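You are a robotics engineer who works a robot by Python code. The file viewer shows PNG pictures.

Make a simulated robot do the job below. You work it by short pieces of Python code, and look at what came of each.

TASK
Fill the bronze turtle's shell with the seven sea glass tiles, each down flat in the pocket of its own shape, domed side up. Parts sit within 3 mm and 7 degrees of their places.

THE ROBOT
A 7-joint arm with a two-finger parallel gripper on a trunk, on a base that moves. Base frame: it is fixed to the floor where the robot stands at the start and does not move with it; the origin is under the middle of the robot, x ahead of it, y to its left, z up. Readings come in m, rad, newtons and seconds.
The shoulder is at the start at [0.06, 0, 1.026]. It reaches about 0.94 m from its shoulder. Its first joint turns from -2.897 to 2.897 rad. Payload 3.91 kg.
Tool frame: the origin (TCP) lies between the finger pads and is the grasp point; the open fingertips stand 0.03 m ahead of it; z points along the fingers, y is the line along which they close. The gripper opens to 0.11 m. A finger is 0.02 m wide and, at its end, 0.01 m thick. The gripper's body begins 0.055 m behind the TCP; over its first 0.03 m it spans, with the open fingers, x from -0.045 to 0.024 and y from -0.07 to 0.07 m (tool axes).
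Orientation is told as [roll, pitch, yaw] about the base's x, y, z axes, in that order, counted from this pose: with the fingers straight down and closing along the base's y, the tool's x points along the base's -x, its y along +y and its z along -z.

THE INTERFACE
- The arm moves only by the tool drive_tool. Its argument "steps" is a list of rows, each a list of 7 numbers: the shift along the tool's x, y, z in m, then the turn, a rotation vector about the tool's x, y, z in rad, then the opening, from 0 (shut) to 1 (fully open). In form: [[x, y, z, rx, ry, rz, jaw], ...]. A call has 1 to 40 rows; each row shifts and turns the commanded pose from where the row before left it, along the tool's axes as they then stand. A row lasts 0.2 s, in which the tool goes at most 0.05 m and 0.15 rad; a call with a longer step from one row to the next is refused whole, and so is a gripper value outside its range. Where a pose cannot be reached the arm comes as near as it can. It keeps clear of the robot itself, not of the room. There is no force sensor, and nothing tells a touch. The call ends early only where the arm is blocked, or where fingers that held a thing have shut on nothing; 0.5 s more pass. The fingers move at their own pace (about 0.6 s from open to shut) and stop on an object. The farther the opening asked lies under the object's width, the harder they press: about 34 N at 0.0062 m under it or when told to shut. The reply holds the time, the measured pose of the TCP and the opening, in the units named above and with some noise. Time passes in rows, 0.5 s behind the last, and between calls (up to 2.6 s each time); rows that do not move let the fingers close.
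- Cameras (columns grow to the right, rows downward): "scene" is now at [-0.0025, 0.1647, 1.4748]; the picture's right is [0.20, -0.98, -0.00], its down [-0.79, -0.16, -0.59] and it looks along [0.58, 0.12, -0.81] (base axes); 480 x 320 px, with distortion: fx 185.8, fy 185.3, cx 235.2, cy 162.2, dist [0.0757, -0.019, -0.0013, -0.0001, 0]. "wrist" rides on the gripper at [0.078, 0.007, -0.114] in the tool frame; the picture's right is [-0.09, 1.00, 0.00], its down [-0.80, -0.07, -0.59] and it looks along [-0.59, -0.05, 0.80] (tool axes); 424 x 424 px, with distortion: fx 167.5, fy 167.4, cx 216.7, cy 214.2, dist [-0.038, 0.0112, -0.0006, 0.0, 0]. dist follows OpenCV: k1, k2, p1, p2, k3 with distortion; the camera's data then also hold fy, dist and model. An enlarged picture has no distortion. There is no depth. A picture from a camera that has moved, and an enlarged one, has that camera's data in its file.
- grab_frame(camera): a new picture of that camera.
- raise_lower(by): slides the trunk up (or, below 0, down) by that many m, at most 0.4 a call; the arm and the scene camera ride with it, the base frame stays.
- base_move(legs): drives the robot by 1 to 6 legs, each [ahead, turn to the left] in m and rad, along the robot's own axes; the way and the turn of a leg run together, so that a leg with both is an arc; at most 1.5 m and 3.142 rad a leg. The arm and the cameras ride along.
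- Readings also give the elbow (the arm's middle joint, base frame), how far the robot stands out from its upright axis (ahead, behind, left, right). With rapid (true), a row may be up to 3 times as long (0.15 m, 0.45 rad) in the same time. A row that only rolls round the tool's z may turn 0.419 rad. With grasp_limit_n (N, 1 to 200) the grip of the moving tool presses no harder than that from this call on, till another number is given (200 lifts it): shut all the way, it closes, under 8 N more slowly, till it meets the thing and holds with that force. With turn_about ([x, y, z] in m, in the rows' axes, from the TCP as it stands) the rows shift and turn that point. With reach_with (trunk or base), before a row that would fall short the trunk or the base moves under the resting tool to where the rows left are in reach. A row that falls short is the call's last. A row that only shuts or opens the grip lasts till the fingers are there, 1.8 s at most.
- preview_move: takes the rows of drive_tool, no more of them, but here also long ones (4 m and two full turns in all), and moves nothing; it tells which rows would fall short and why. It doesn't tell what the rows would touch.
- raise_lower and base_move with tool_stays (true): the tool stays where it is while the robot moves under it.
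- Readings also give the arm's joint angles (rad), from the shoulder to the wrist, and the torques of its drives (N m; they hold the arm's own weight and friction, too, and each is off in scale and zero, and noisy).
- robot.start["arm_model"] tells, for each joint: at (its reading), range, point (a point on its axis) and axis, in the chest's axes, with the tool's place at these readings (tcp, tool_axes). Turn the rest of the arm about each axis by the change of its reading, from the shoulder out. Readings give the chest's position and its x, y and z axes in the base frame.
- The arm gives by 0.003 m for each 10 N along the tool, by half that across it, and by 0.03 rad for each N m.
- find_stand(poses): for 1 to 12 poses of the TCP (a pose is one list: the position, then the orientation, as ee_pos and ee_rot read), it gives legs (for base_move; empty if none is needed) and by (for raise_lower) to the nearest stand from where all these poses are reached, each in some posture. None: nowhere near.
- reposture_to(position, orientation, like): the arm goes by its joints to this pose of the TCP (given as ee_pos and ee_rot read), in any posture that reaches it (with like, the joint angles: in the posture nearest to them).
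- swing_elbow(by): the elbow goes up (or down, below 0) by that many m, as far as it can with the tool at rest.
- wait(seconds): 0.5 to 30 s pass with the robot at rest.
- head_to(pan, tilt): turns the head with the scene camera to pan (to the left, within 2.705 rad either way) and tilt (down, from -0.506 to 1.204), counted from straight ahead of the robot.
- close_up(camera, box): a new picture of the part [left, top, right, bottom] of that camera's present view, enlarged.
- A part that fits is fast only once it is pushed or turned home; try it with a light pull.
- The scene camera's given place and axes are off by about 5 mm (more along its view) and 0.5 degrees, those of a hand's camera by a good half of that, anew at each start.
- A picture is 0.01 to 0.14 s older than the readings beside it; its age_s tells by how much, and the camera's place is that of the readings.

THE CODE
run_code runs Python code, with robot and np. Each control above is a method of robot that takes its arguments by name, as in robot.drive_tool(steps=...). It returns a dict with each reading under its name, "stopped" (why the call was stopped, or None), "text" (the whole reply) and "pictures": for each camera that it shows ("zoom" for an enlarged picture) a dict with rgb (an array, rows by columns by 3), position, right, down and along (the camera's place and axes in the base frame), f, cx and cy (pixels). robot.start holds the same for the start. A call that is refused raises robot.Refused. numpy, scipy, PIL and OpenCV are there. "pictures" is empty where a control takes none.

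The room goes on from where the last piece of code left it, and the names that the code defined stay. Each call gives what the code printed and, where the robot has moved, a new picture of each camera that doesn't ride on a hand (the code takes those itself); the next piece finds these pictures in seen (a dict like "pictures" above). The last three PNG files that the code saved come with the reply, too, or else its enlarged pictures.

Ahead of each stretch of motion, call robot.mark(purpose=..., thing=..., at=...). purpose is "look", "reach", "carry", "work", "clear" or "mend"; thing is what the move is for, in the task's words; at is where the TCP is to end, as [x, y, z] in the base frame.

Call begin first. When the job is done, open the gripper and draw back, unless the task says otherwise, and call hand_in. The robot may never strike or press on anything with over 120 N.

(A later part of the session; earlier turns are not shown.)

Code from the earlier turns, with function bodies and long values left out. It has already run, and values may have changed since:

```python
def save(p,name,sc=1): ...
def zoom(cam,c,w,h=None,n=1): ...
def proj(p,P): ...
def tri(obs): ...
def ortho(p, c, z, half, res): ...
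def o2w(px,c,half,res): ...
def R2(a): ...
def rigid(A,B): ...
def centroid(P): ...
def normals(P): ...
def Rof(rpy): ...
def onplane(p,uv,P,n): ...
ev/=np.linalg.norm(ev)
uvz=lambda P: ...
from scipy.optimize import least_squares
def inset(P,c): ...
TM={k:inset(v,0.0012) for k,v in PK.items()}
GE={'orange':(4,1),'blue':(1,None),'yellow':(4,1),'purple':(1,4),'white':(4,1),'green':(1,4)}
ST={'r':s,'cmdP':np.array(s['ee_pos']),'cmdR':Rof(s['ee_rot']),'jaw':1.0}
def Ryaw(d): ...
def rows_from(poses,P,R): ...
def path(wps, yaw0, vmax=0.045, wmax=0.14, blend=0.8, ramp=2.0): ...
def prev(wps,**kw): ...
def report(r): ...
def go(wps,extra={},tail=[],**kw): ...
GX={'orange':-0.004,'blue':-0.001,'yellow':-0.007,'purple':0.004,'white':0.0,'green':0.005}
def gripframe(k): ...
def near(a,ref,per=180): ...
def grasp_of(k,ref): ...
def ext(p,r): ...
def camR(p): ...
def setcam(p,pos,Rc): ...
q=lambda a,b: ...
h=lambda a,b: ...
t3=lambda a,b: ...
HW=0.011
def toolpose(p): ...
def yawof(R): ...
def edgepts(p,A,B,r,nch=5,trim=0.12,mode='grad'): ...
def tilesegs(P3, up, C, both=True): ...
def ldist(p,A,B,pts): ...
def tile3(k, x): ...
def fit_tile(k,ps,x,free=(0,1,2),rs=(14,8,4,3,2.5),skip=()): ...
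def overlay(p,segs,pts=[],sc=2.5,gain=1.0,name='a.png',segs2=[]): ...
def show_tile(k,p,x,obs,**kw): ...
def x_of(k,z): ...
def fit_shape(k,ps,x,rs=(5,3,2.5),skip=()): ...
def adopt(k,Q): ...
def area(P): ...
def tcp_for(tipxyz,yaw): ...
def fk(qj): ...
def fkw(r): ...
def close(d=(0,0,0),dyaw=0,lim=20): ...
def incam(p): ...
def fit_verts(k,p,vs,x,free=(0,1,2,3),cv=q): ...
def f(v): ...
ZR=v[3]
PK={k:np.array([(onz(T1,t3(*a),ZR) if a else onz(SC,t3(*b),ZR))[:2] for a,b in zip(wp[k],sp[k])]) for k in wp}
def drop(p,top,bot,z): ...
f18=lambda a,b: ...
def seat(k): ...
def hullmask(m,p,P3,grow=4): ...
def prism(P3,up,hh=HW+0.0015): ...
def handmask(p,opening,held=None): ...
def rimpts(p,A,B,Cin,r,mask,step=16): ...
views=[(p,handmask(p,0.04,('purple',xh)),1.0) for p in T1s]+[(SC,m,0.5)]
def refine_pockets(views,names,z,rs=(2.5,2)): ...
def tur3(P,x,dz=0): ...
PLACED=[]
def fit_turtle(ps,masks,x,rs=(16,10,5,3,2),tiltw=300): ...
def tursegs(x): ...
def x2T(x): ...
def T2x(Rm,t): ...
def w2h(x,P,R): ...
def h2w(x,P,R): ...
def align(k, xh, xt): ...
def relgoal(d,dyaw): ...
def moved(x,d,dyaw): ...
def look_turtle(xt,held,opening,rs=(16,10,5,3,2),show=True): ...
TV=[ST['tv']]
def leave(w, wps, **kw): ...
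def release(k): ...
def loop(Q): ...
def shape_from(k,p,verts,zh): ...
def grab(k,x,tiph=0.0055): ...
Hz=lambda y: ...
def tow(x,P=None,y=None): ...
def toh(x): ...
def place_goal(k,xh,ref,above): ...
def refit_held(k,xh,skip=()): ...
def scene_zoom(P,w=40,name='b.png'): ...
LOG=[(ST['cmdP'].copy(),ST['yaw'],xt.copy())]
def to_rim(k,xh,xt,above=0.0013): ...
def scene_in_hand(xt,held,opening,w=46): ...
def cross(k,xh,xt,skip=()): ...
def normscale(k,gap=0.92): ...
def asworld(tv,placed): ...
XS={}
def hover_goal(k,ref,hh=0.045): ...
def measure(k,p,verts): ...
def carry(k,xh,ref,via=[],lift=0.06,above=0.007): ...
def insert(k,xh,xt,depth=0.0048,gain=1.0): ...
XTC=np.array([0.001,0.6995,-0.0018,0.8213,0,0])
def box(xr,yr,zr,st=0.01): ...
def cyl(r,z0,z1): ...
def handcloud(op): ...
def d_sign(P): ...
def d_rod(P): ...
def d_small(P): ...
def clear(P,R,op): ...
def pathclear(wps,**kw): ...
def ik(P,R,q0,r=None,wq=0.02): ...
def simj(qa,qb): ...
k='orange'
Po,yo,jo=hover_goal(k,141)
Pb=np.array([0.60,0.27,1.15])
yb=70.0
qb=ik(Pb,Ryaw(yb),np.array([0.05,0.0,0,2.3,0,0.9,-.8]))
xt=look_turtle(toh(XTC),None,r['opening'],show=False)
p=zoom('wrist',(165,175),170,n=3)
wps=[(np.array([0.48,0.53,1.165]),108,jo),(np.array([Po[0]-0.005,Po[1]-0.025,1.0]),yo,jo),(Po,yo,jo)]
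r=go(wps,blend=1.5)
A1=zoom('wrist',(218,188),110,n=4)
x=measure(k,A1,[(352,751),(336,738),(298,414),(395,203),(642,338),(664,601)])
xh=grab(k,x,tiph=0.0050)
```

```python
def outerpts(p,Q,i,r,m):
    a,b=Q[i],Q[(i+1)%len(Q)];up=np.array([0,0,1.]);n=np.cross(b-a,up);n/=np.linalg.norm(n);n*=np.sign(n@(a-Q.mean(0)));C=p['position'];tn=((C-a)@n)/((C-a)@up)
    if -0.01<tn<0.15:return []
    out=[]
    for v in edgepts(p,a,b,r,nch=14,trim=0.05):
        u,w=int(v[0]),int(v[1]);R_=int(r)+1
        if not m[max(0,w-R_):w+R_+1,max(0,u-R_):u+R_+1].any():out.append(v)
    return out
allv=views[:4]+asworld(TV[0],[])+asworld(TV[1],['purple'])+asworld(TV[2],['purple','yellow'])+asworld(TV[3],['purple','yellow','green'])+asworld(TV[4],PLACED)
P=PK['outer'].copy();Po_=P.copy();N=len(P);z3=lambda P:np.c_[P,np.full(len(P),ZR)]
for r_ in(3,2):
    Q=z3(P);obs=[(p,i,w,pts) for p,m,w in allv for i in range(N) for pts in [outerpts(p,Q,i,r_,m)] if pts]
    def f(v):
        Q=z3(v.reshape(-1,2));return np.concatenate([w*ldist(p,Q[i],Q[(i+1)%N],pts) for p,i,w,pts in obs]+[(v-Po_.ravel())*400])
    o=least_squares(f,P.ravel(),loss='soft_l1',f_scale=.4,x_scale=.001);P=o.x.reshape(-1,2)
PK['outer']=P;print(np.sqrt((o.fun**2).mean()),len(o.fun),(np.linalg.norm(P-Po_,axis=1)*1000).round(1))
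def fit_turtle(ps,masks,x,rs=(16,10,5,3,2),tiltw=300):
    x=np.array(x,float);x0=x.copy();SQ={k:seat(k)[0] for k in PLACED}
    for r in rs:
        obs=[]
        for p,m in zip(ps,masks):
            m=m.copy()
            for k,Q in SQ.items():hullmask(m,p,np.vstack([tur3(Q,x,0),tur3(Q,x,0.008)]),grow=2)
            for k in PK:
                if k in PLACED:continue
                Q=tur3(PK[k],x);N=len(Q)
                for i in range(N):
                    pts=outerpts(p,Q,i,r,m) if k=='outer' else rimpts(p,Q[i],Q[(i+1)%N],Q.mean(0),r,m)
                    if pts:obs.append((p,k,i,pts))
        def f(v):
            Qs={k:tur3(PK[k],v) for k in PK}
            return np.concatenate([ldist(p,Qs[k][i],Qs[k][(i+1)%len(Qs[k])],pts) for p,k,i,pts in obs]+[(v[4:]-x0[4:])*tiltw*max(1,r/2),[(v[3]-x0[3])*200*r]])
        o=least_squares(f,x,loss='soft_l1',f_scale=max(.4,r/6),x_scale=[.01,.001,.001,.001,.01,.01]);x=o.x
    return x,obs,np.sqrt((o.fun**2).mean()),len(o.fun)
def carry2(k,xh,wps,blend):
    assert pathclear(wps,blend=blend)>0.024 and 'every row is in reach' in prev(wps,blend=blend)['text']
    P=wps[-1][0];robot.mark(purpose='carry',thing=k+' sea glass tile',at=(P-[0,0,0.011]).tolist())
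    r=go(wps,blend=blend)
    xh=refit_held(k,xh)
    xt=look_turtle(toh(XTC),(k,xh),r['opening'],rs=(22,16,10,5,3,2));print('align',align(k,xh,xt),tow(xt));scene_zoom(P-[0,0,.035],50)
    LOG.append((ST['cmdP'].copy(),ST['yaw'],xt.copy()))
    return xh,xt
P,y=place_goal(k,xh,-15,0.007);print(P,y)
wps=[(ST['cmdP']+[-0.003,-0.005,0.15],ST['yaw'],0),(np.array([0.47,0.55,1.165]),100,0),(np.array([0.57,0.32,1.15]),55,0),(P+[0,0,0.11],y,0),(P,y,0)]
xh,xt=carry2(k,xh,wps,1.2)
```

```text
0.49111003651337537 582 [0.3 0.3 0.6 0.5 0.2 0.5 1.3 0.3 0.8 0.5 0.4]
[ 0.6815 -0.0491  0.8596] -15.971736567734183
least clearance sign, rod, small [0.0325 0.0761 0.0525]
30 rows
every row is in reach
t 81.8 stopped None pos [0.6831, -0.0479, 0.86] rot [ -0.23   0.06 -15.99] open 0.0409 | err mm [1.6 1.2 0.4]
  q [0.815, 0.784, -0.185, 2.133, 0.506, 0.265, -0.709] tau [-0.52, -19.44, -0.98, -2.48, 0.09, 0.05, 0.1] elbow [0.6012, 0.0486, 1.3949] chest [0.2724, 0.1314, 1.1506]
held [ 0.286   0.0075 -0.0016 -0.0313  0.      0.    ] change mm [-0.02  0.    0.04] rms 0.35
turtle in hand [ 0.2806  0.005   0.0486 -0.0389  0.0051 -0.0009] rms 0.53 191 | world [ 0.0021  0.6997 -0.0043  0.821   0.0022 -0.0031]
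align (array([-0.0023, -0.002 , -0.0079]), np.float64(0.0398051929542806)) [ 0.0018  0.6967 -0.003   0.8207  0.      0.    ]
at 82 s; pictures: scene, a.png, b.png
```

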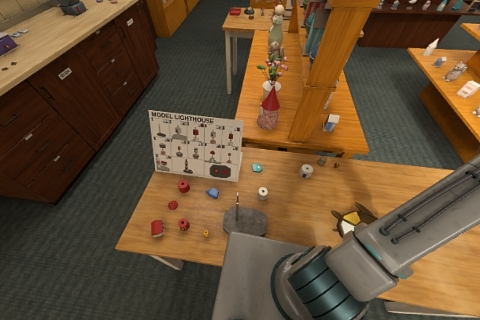

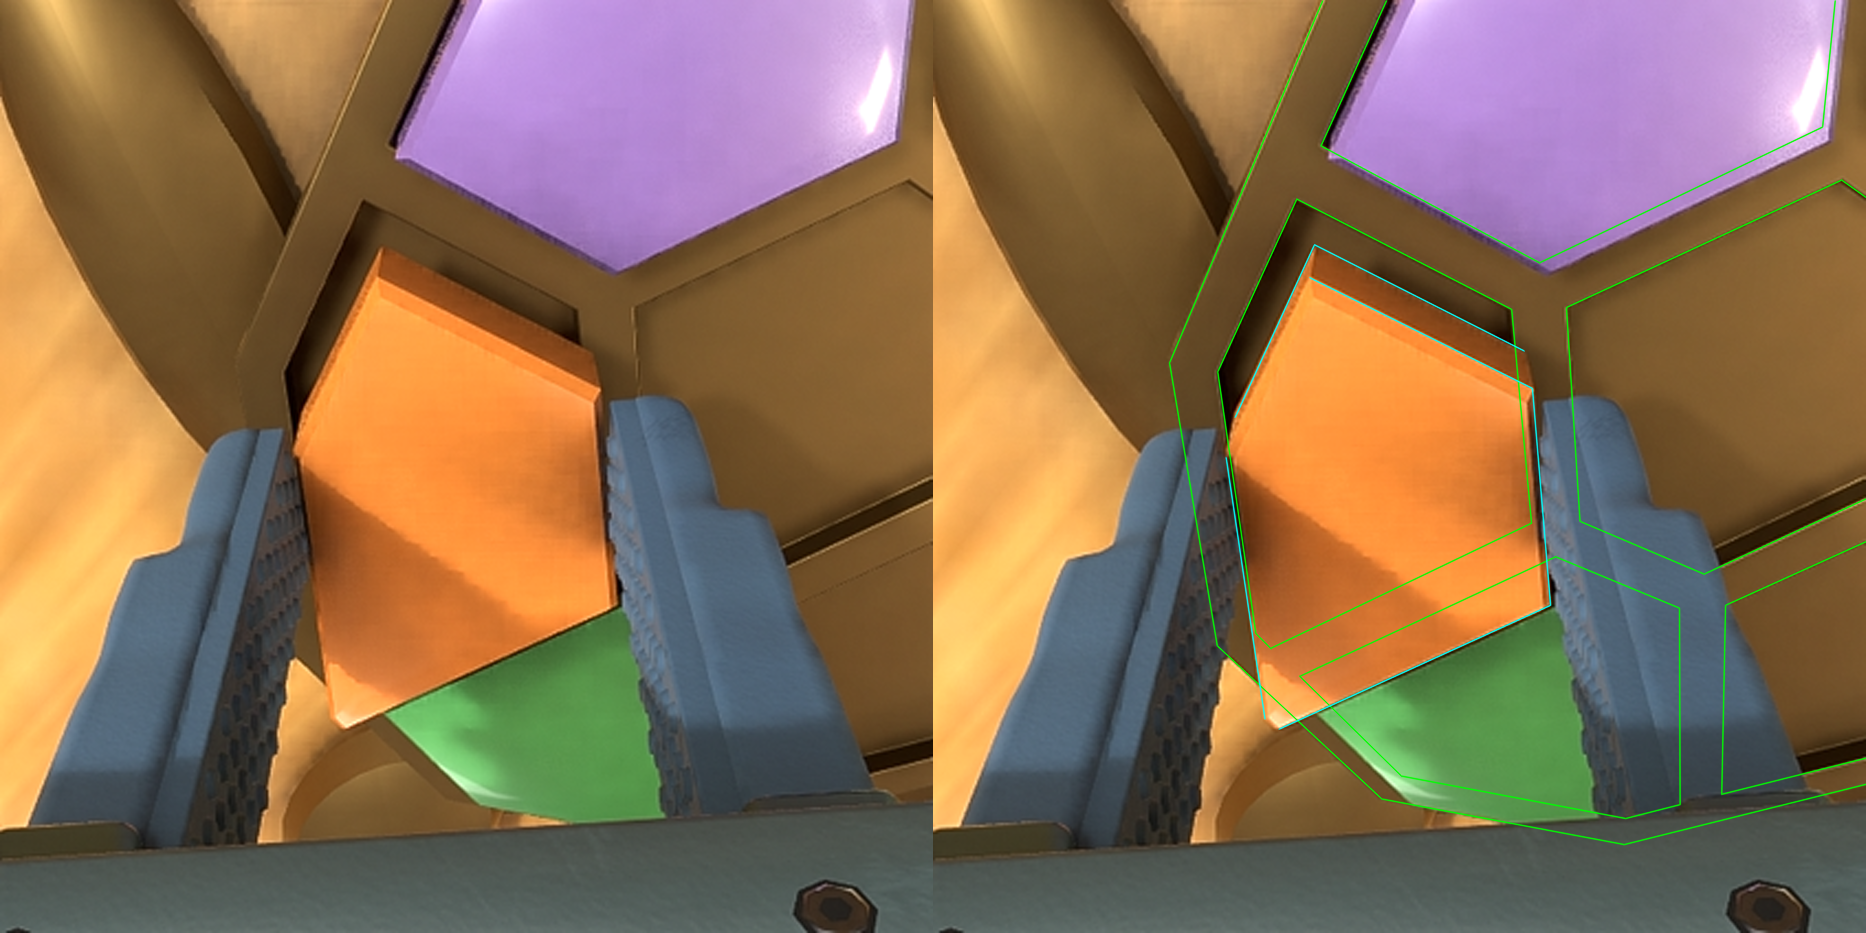

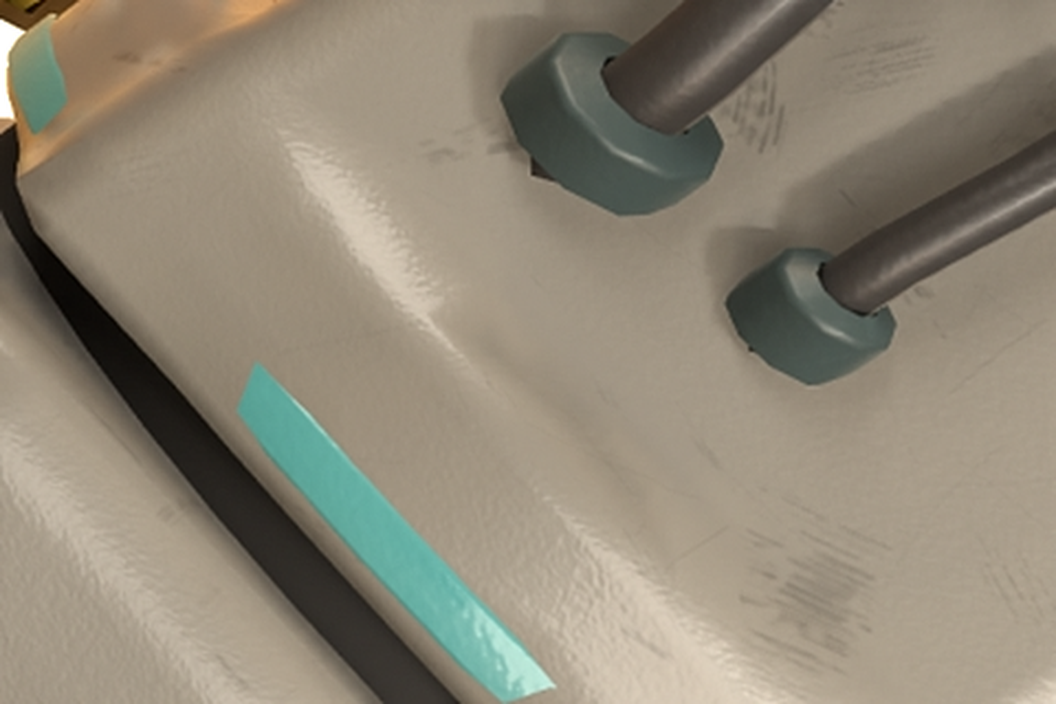

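```python
xt=to_rim(k,xh,xt,above=0.0027)
d,dy=align(k,xh,xt)
if np.linalg.norm(d[:2])<0.0013 and abs(dy)<1: xt=insert(k,xh,xt,gain=0.7)
```

```text
t 82.4 stopped None pos [0.6788, -0.05, 0.8549] rot [ -0.23   0.06 -15.87] open 0.0409 | err mm [0.  0.3 0.5]
  q [0.833, 0.794, -0.171, 2.136, 0.508, 0.246, -0.719] tau [0.26, -18.94, -0.51, -2.4, 0.12, -0.02, 0.09] elbow [0.6019, 0.0397, 1.3913] chest [0.2724, 0.1312, 1.1506]
turtle in hand [ 0.2788  0.0077  0.0505 -0.0334  0.0047 -0.    ] rms 0.54 159 | world [ 0.0005  0.7001 -0.0046  0.8204  0.     -0.0017]
align (array([ 0.0004, -0.0001, -0.0024]), np.float64(-0.06250826292887647))
t 83.5 stopped None pos [0.6792, -0.0501, 0.8484] rot [ -0.17   0.   -15.87] open 0.0409 | err mm [0.2 0.3 1.2]
  q [0.843, 0.81, -0.159, 2.131, 0.51, 0.234, -0.724] tau [0.16, -16.64, -0.81, -2.34, 0.08, 0.07, 0.14] elbow [0.6025, 0.0378, 1.388] chest [0.2721, 0.1315, 1.1507]
turtle in hand [ 0.279   0.0081  0.0505 -0.0277  0.0039  0.0008] rms 0.58 150 | world [ 0.0008  0.7001 -0.0041  0.8208  0.0019 -0.0024]
align (array([ 0.0007, -0.0001,  0.0033]), np.float64(-0.051278374541540474))
at 84 s; pictures: scene, a.png, b.png
```

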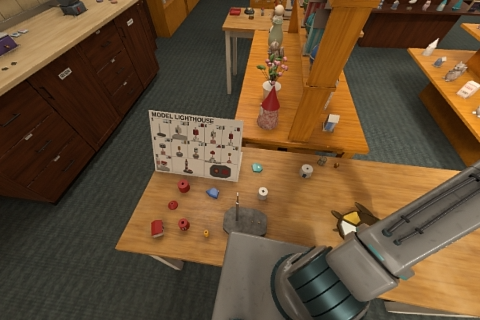

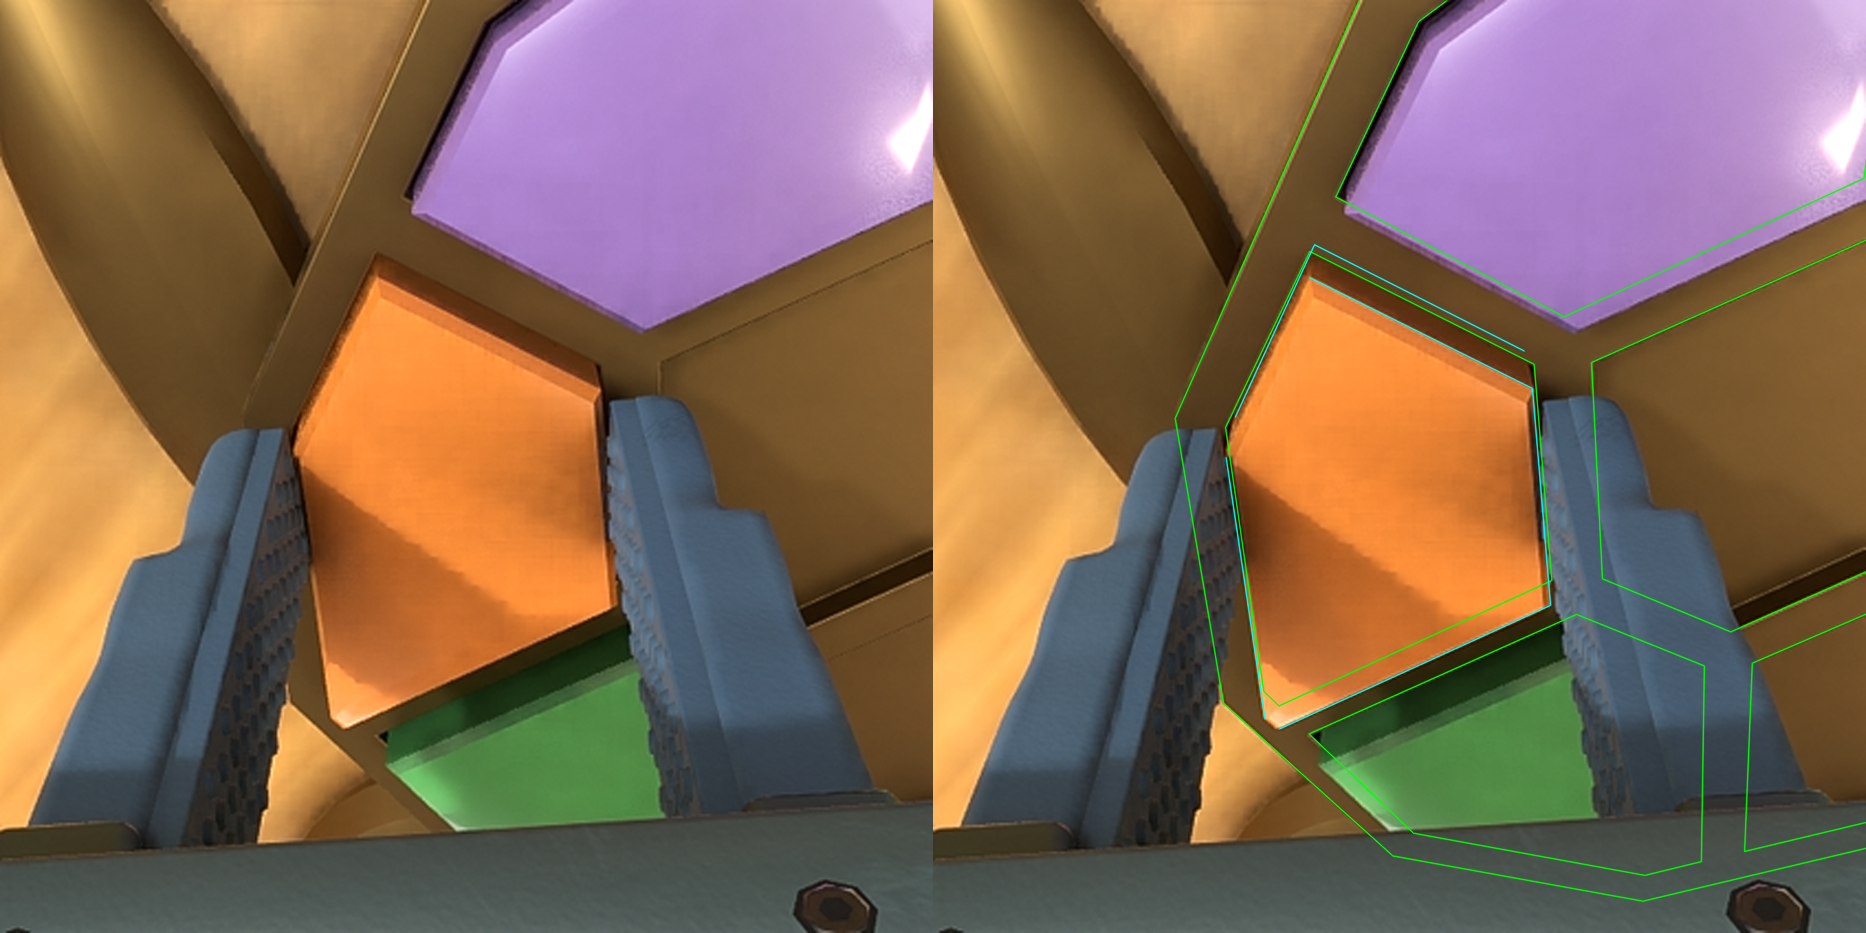

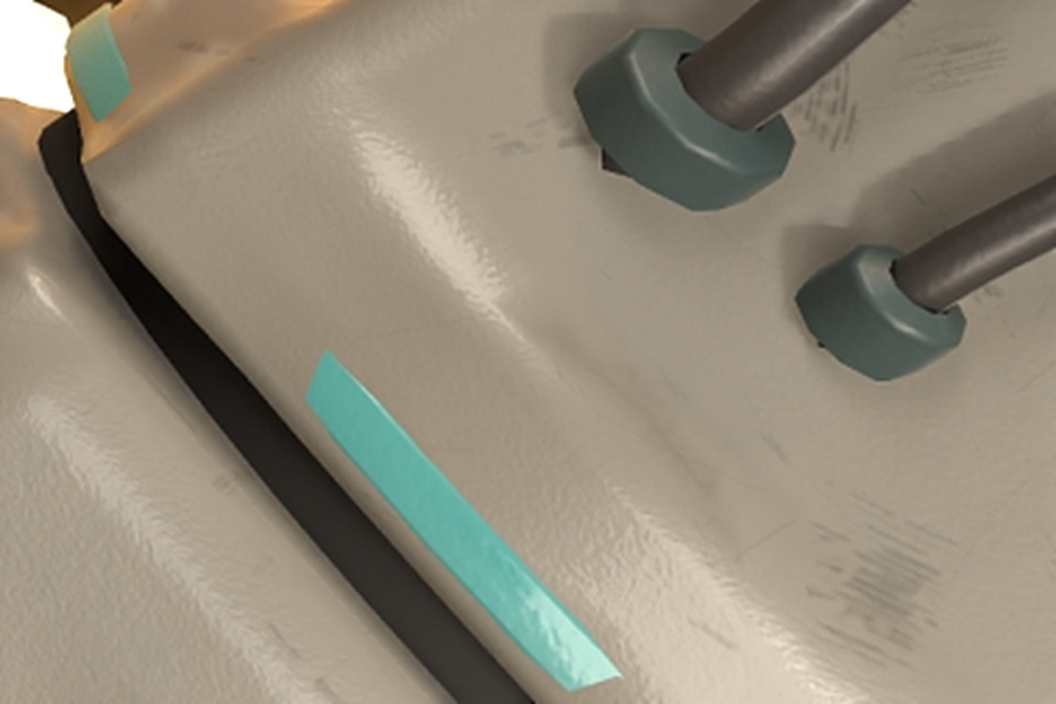

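```python
r=release('orange');PLACED.append('orange')
k='blue';P,y,j=hover_goal(k,89);print(P,y,j)
wps=[(ST['cmdP']+[0,0,0.12],ST['yaw'],ST['jaw']),(np.array([0.57,0.33,1.15]),50,j),(np.array([P[0]+0.012,P[1]-0.005,1.15]),y,j),(P,y,j)]
assert pathclear(wps,blend=1.2)>0.04 and 'every row is in reach' in prev(wps,blend=1.2)['text']
robot.mark(purpose='reach',thing='blue sea glass tile',at=(P-[0,0,.04]).tolist())
r=go(wps,blend=1.2)
A1=zoom('wrist',(218,188),110,n=4);save(A1,'a.png',2.5);print(toolpose(A1)[0]);PS5=scene_zoom(XTC[1:4],80);
```

```text
t 84.3 stopped None pos [0.6796, -0.0501, 0.8471] rot [ -0.17   0.06 -15.87] open 0.051 | err mm [ 0.6  0.3 -0.1]
  q [0.845, 0.813, -0.157, 2.131, 0.511, 0.23, -0.724] tau [-0.44, -19.37, -0.99, -2.23, 0.02, 0.14, 0.16] elbow [0.6043, 0.0357, 1.3846] chest [0.2724, 0.1313, 1.1506]
[0.4546 0.6021 0.8765] 88.31047003083819 0.5813957847277899
least clearance sign, rod, small [0.0498 0.0549 0.0833]
26 rows
every row is in reach
t 90.0 stopped None pos [0.454, 0.6018, 0.876] rot [ 0.    0.   88.12] open 0.063 | err mm [-0.6 -0.3 -0.5]
  q [-0.682, 0.803, 0.195, 1.97, -0.365, 0.401, 0.07] tau [-0.63, -20.33, 1.37, -3.63, 0.01, -0.02, 0.13] elbow [0.4476, 0.4298, 1.3904] chest [0.2721, 0.1316, 1.1506]
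[0.4544 0.6021 0.8751]
at 90 s; pictures: scene, a.png, b.png
```

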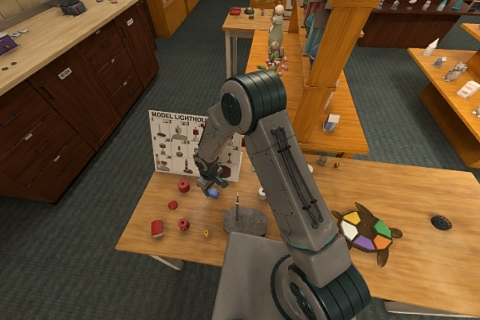

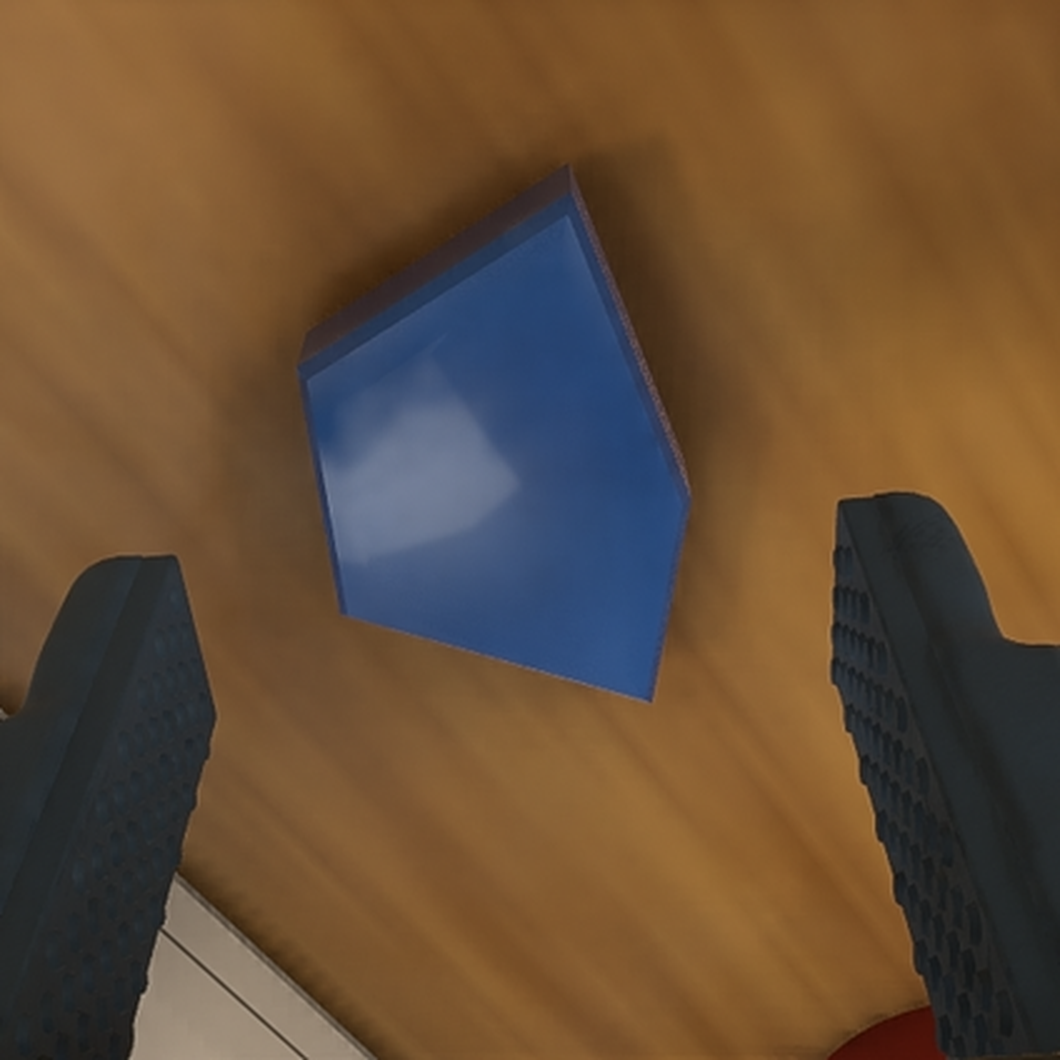

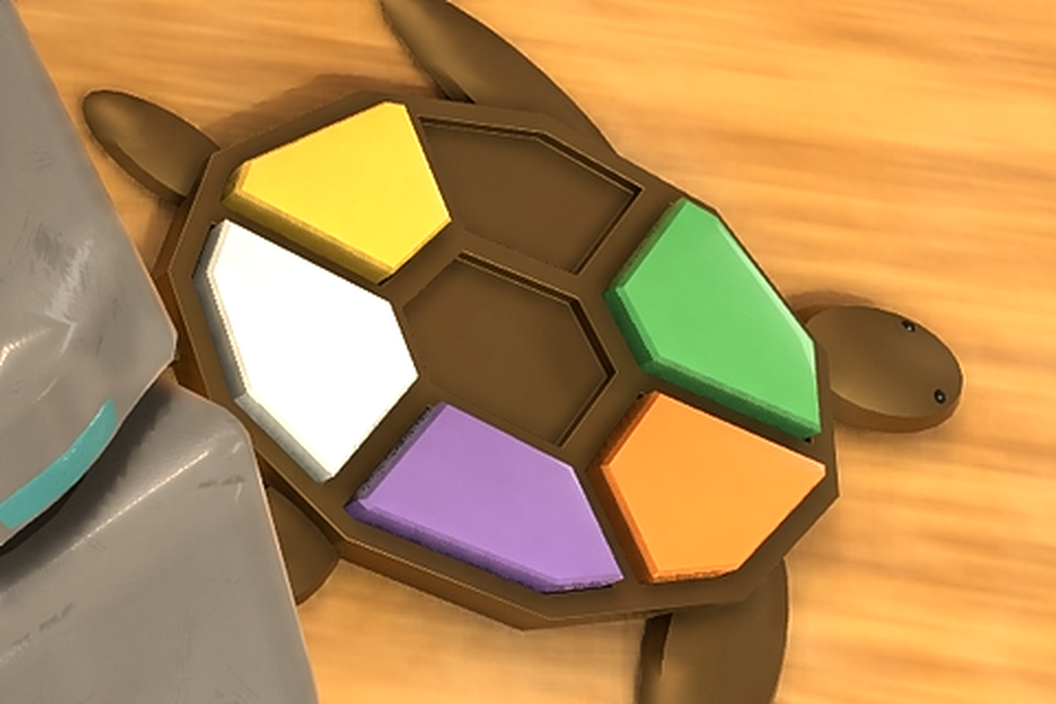

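```python
x=measure(k,A1,[(652,703),(341,613),(297,369),(572,191),(692,501)])
assert 0.805<x[3]+ST['cmdP'][2]<0.8095
xh=grab(k,x,tiph=0.0048)
```

```text
blue vs old 0.41 size 0.04472878451958322 0.04475036508816068 gaps [[0.6, 0.8], [0.6, 0.5], [0.8, 0.6], [0.7, 0.7], [0.5, 0.7]]
gap 0.65 scale 0.9879
[ 1.3702  0.0044 -0.001  -0.0684  0.      0.    ] table at 0.8080896848087429
move [ 0.0024 -0.0014 -0.0381] 0.16373966925678474 width 0.04359764082272957
t 92.0 stopped None pos [0.4562, 0.6056, 0.8374] rot [ 0.   -0.06 88.75] open 0.0431 | err mm [ 0.1  1.1 -1. ]
  q [-0.709, 0.894, 0.164, 1.93, -0.384, 0.347, 0.077] tau [-0.67, -21.35, 1.15, -3.46, 0.05, 0.01, 0.17] elbow [0.4481, 0.4503, 1.3594] chest [0.2722, 0.1316, 1.1506]
pred [ 1.3673  0.002   0.0004 -0.0303  0.      0.    ] fit [ 1.3529  0.0036  0.0006 -0.0341  0.      0.    ] 0.5347029722202014
at 92 s; pictures: scene, a.png
```

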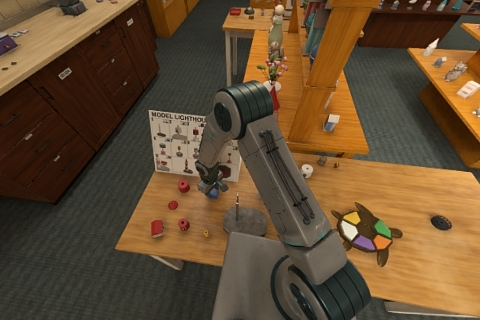

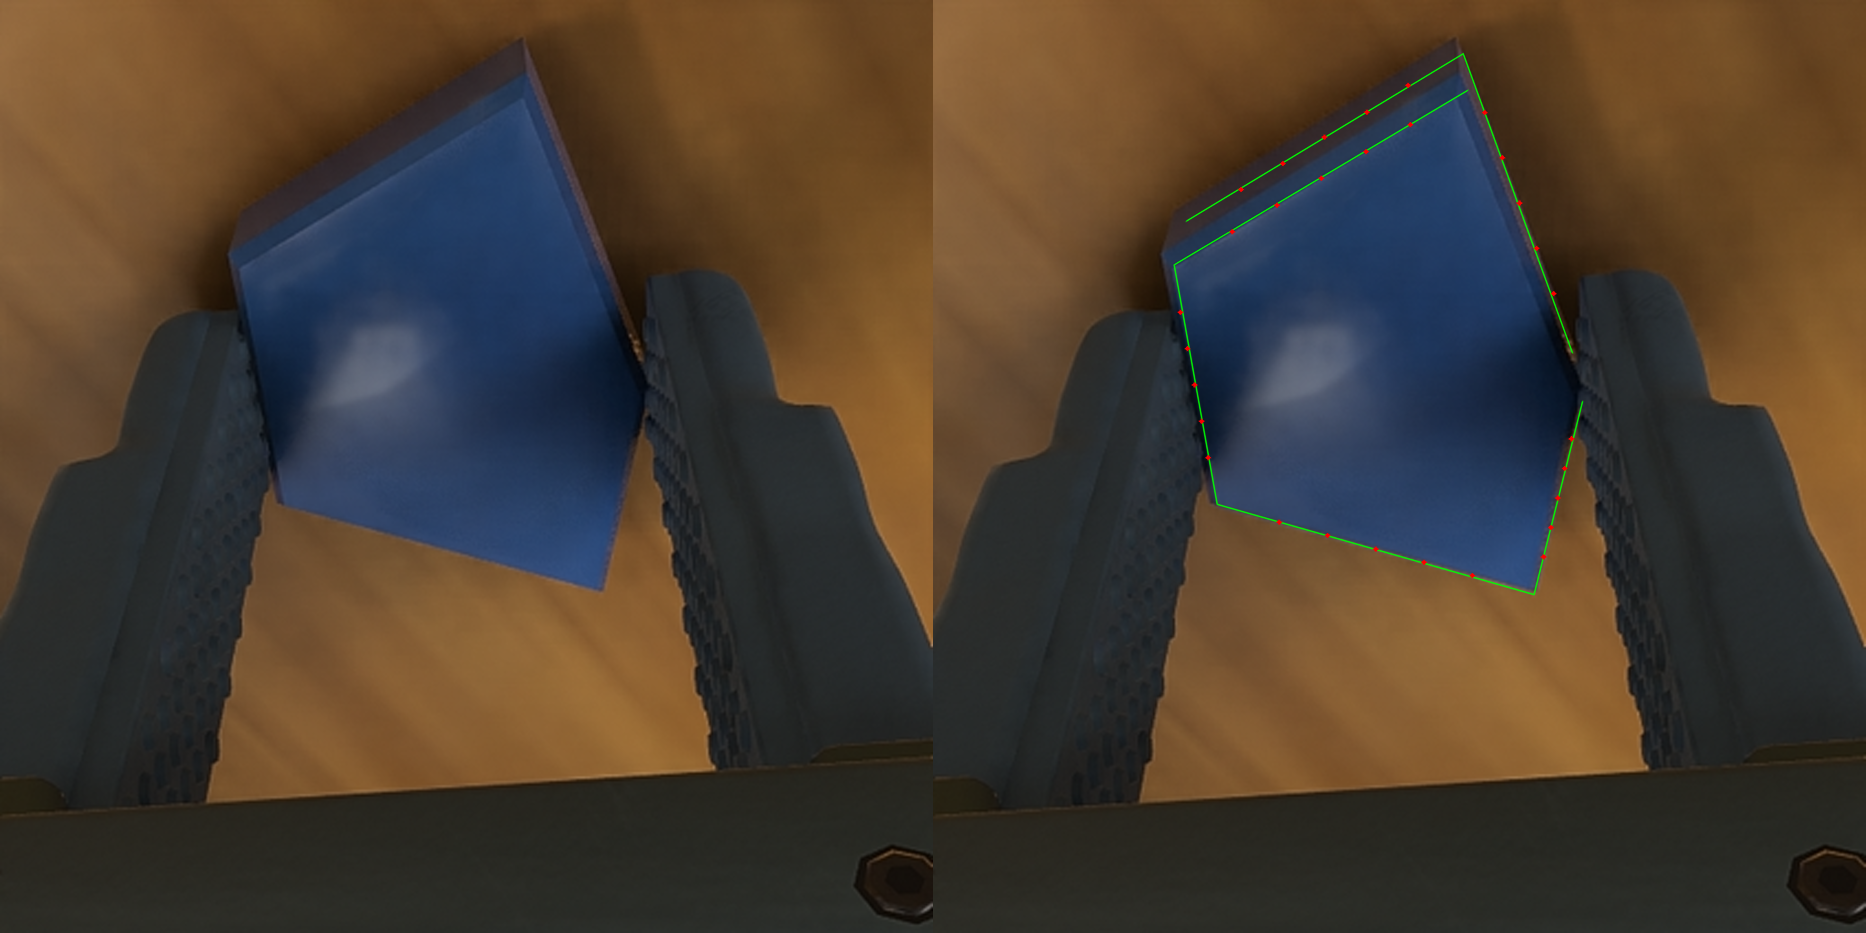

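```python
q22=lambda a,b:((a+.5)/2.2-.5,(b+.5)/2.2-.5)
vs=[(i,HW,u) for i,u in enumerate([(603,591),(277,503),(228,255),(528,71),(648,387)])]+[(3,0,(524,37))]
xh,e=fit_verts(k,ST['hp'],vs,xh,cv=q22);print(xh,e);xh_man=xh.copy()
assert -0.032<xh[3]<-0.029
def refit_held(k,xh,skip=()):
    p=incam(zoom('wrist',(218,208),110,n=4));x,obs,e=fit_tile(k,[p],xh,free=(0,1,2,3),rs=(1.8,1.5),skip=skip);print('held',x,'change mm',((x-xh)[1:4]*1000).round(2),'rms',round(e,2));ST['hp2']=p;return x
XTC=np.array([0.002,0.6975,-0.0025,0.8210,0,0])
P,y=place_goal(k,xh,-78,0.007);print(P,y)
c0=ST['cmdP']
wps=[(np.array([c0[0]+0.012,c0[1]-0.005,1.155]),ST['yaw']-12,0),(np.array([0.57,0.33,1.15]),10,0),(P+[0,0,0.11],y,0),(P,y,0)]
xh,xt=carry2(k,xh,wps,1.2)
```

```text
[ 1.3652  0.0009  0.0004 -0.0314  0.      0.    ] 0.7476762121722561
[0.7501 0.0086 0.8594] -78.60652894003982
least clearance sign, rod, small [0.0409 0.0584 0.0835]
30 rows
every row is in reach
t 98.5 stopped None pos [0.7509, 0.0076, 0.8601] rot [ -0.23  -0.06 -78.78] open 0.043 | err mm [ 0.8 -1.   0.7]
  q [0.581, 0.833, -0.251, 2.005, 0.529, 0.368, 0.572] tau [-0.52, -19.87, -1.84, -3.54, 0.15, 0.11, 0.13] elbow [0.6298, 0.1088, 1.3792] chest [0.2723, 0.1313, 1.1506]
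held [ 1.3638  0.0006  0.0003 -0.0307  0.      0.    ] change mm [-0.3  -0.02  0.71] rms 0.4
turtle in hand [ 1.3735  0.0031 -0.0513 -0.0393  0.0019 -0.0051] rms 0.7 145 | world [-0.0014  0.6985 -0.0049  0.821  -0.0073  0.0011]
align (array([-0.    ,  0.0022, -0.0085]), np.float64(0.05495120795922692)) [ 0.0016  0.6996 -0.0017  0.8201  0.      0.    ]
at 98 s; pictures: scene, a.png, b.png
```

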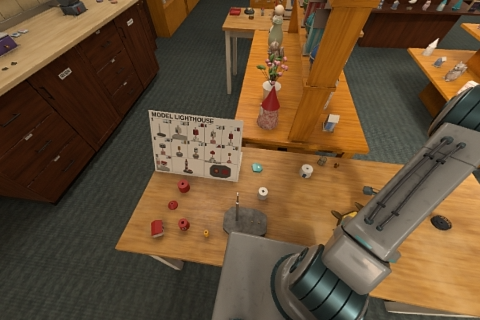

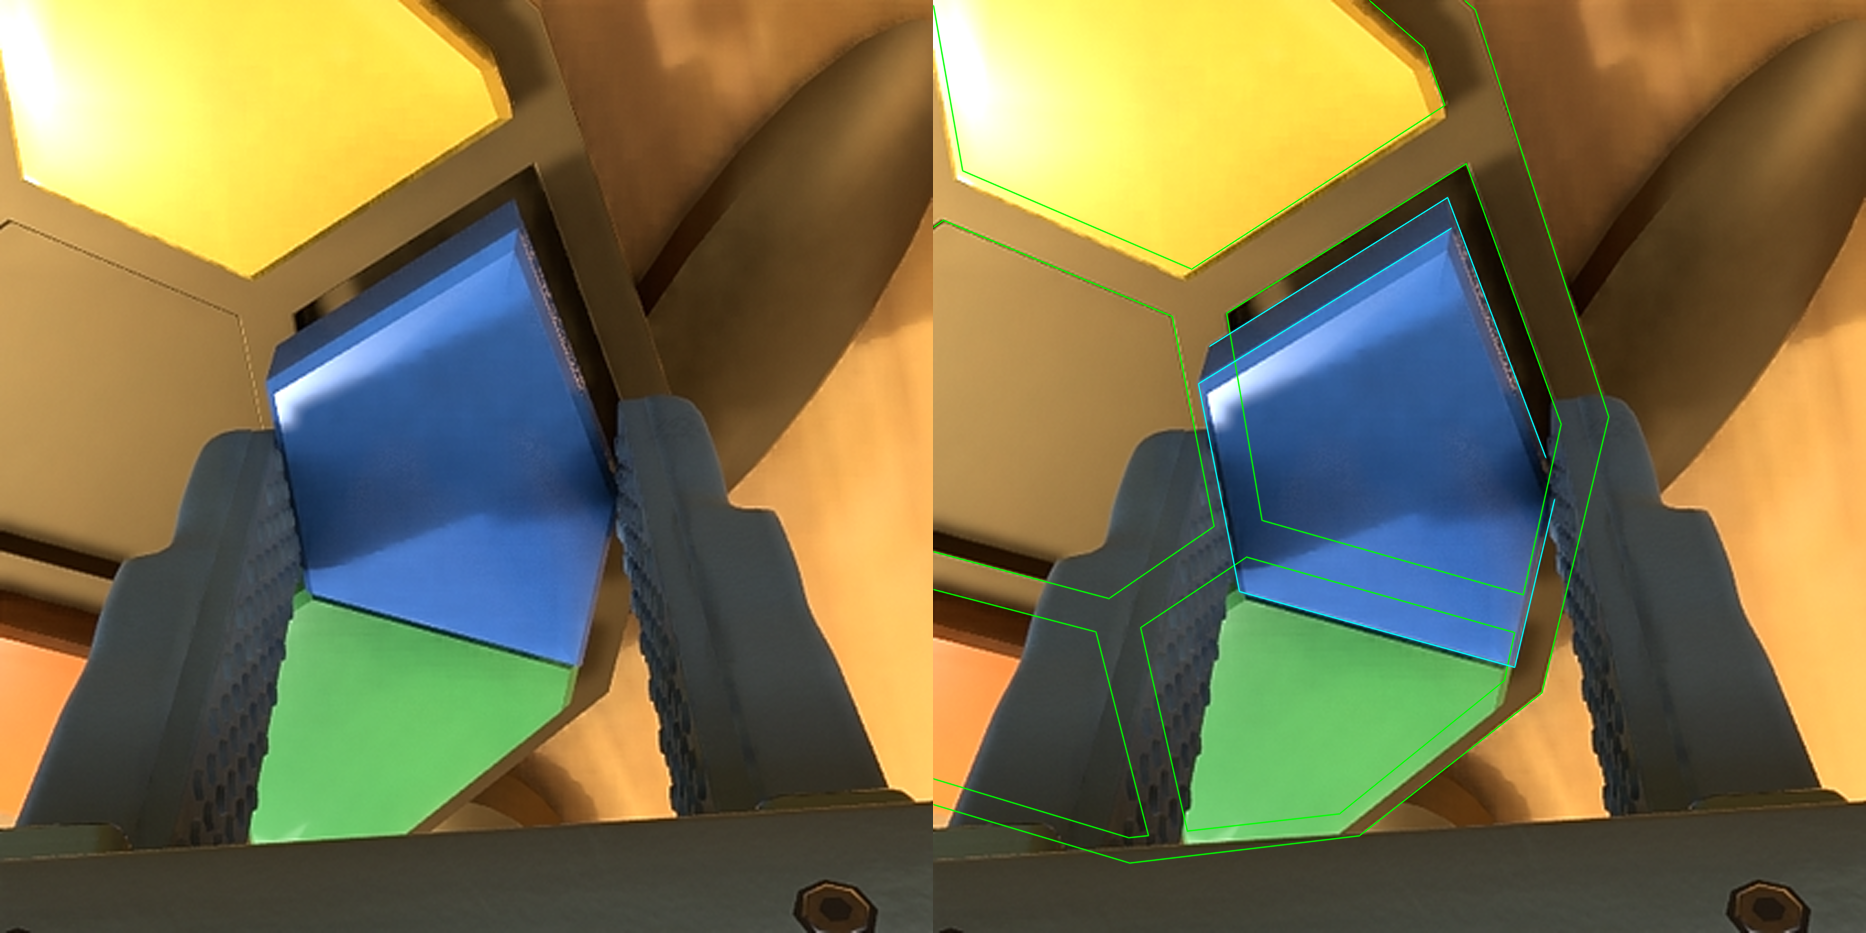

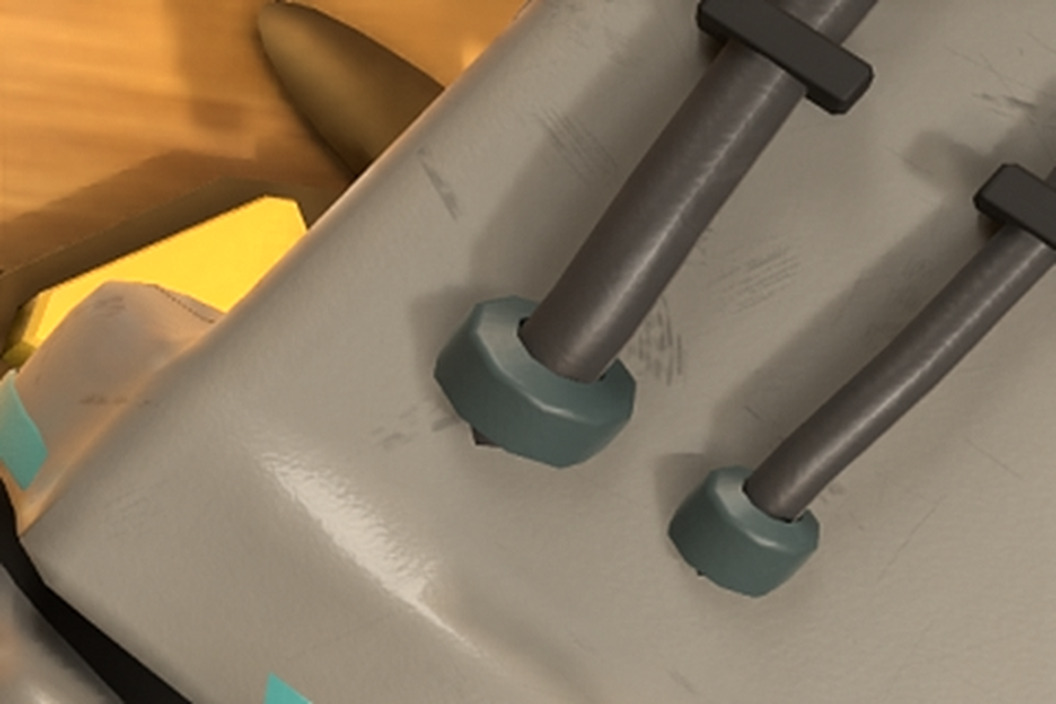

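```python
xh=(xh+xh_man)/2
xt=to_rim(k,xh,xt,above=0.0027)
d,dy=align(k,xh,xt)
if np.linalg.norm(d[:2])<0.0013 and abs(dy)<1: xt=insert(k,xh,xt,gain=0.7)
```

```text
t 99.2 stopped None pos [0.7509, 0.0085, 0.8546] rot [ -0.23   0.   -78.55] open 0.043 | err mm [-1.3 -0.7  0.6]
  q [0.586, 0.846, -0.244, 1.997, 0.531, 0.363, 0.567] tau [0.09, -20.7, -1.36, -3.42, 0.14, -0.01, 0.06] elbow [0.6328, 0.1054, 1.3733] chest [0.2725, 0.1312, 1.1506]
turtle in hand [ 1.3718  0.0026 -0.053  -0.0335  0.0022 -0.005 ] rms 0.72 146 | world [ 0.0012  0.7004 -0.0054  0.821  -0.0057 -0.0005]
align (array([-0.0006,  0.0005, -0.0024]), np.float64(-0.08323813453469718))
t 100.3 stopped None pos [0.753, 0.0092, 0.8479] rot [ -0.11   0.   -78.55] open 0.043 | err mm [ 0.6 -0.5  1.1]
  q [0.59, 0.862, -0.236, 1.988, 0.536, 0.353, 0.565] tau [0.12, -19.37, -0.9, -3.66, 0.16, -0.03, 0.05] elbow [0.6356, 0.1052, 1.3691] chest [0.2721, 0.1314, 1.1507]
turtle in hand [ 1.3743  0.003  -0.0544 -0.0277  0.0015 -0.0066] rms 0.68 119 | world [ 0.0018  0.699  -0.0049  0.8212 -0.0078 -0.0031]
align (array([-0.0004, -0.0009,  0.0034]), np.float64(0.06130262675731563))
at 100 s; pictures: scene, a.png, b.png
```

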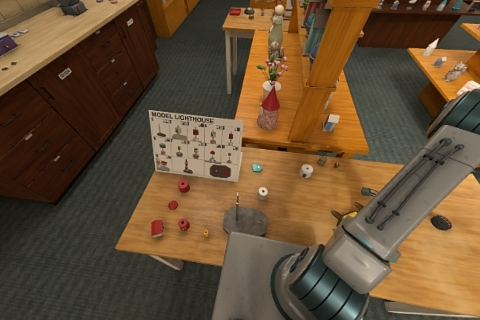

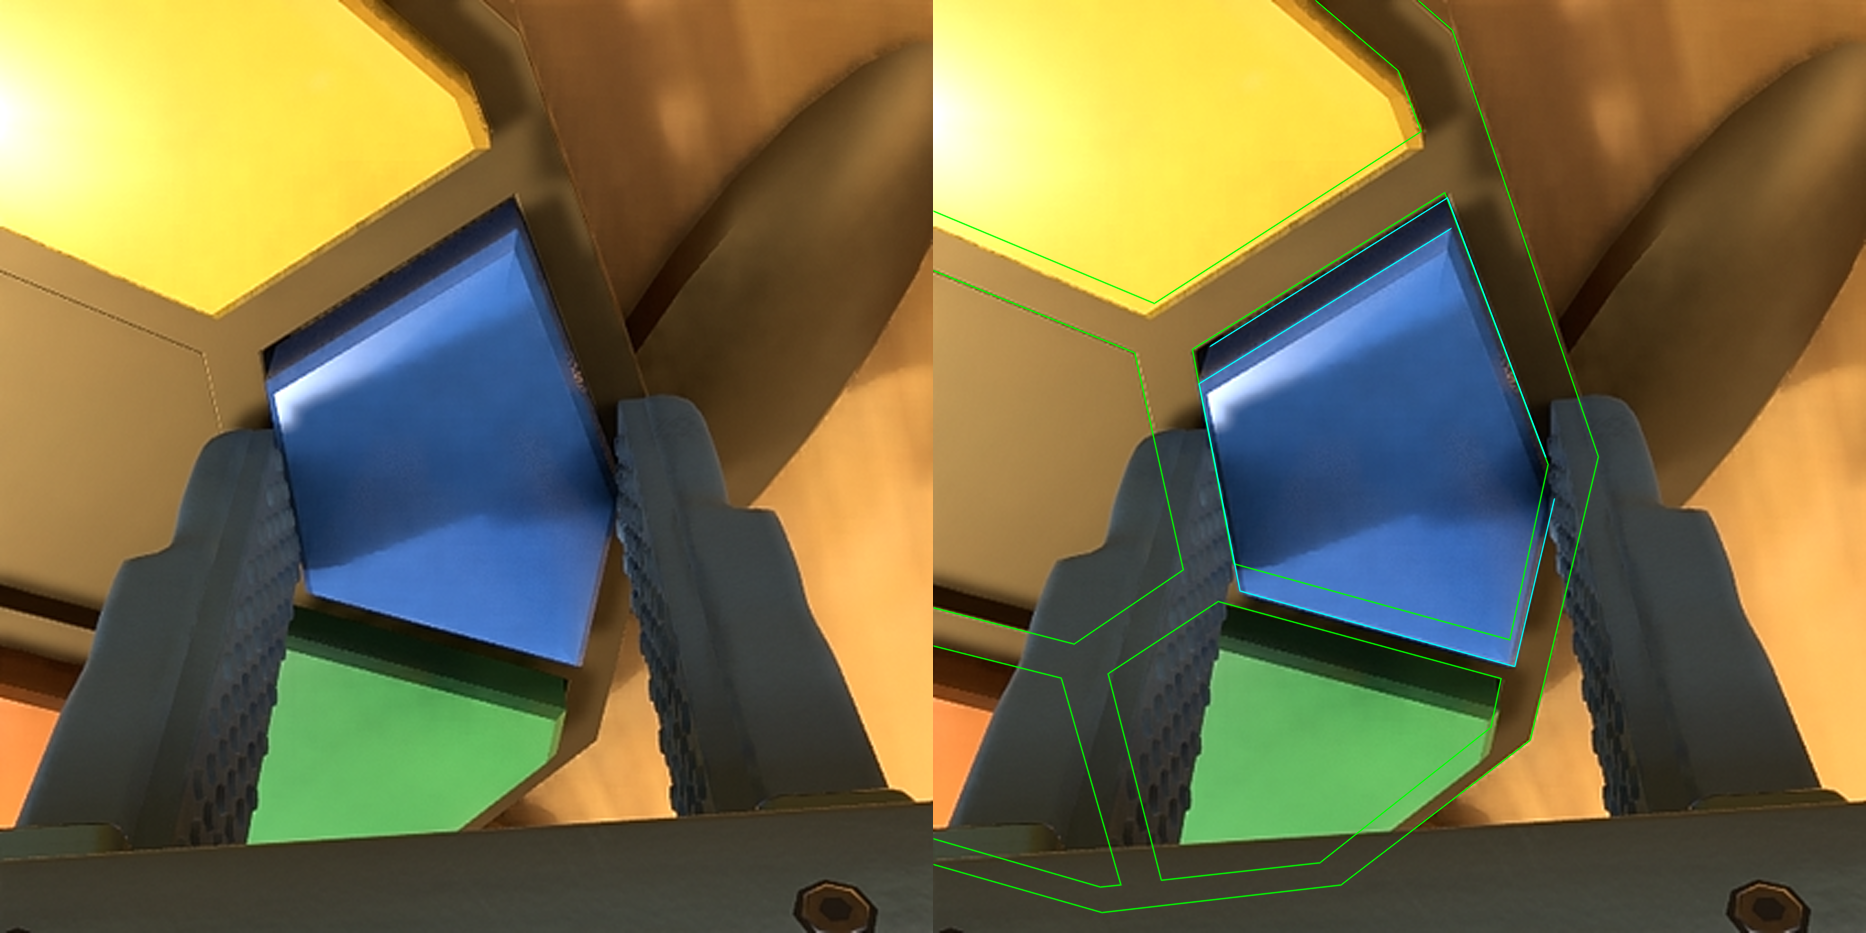

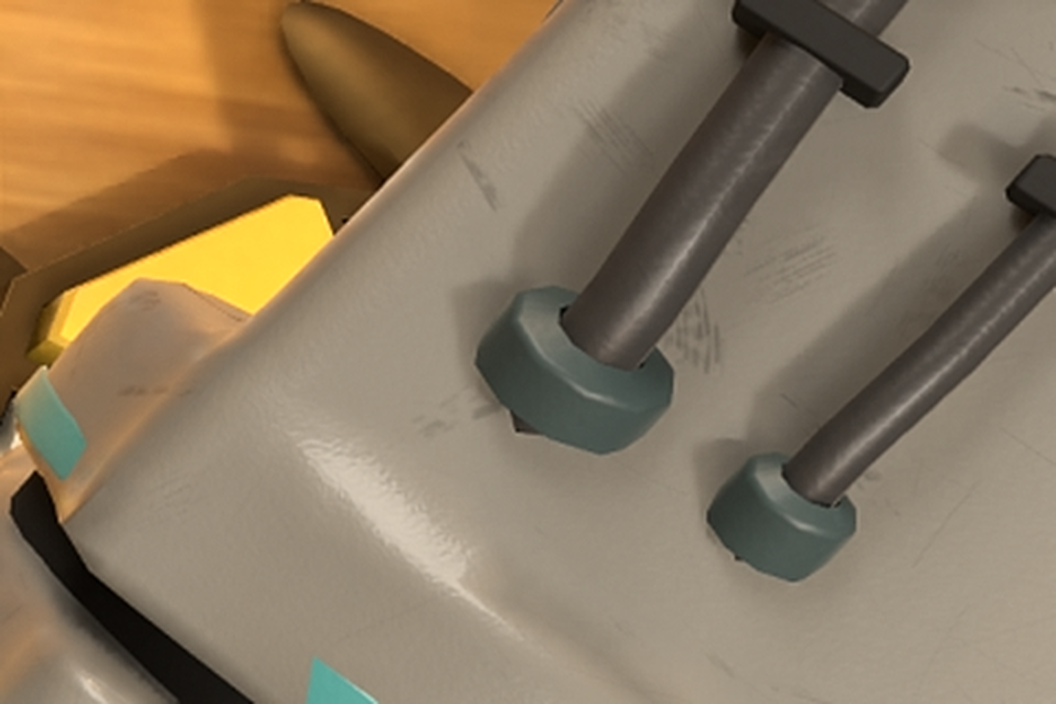

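```python
k='teal'
n,L=normals(TM[k]);print(np.degrees(np.arctan2(n[:,1],n[:,0])+XS[k][0]),L)
GE[k]=(1,4);GX[k]=0.0
i,j=GE[k];P=TM[k];y=n[i]-n[j];y/=np.linalg.norm(y);x_=np.array([y[1],-y[0]]);print(((P-centroid(P))@np.c_[x_,y]*1000).round(1))
c=centroid(seat(k)[0])
for kk in('white','green'):print(kk,((seat(kk)[0]-c)@np.c_[x_,y]*1000).round(1).tolist())
P,y,j=hover_goal(k,-8.5,0.04);print(P,y,j)
off=np.r_[-ev*0.012,0]
wps=[(ST['cmdP']+[0,0,0.085],ST['yaw'],0.48),(P+np.r_[-ev*0.12,0.05],y,j),(P+off,y,j)]
pathclear(wps,blend=0.9);prev(wps,blend=0.9)
for dz in(-0.033,-0.02,0,0.02,0.05,0.1):print(dz,clear(P+[0,0,dz],Ryaw(y),0.075))
```

```text
[ -37.6672  -95.6791 -151.5305 -222.571    79.0538   23.3466] [0.0345 0.0217 0.0333 0.0364 0.0228 0.029 ]
[[-28.6  -2.5]
 [-11.7  27.6]
 [ 10.   28.5]
 [ 30.    1.8]
 [  9.5 -28.2]
 [-13.3 -27.2]]
white [[34.5, -75.5], [9.2, -91.1], [-27.3, -88.5], [-42.6, -75.9], [-13.3, -36.2], [8.4, -37.3]]
green [[33.7, 76.5], [9.6, 37.1], [-12.1, 36.1], [-37.9, 71.7], [-32.0, 78.7], [9.6, 88.3]]
[0.698  0.5159 0.8715] -8.312679296191845 0.6980577552202958
least clearance sign, rod, small [0.0302 0.1865 0.0457]
15 rows
every row is in reach
-0.033 [0.0302 0.1856 0.0759]
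-0.02 [0.0256 0.1856 0.0764]
0 [0.0191 0.1856 0.0806]
0.02 [0.0169 0.1856 0.084 ]
0.05 [0.0169 0.1856 0.0946]
0.1 [0.0191 0.1857 0.1269]
at 100 s; pictures: scene
```

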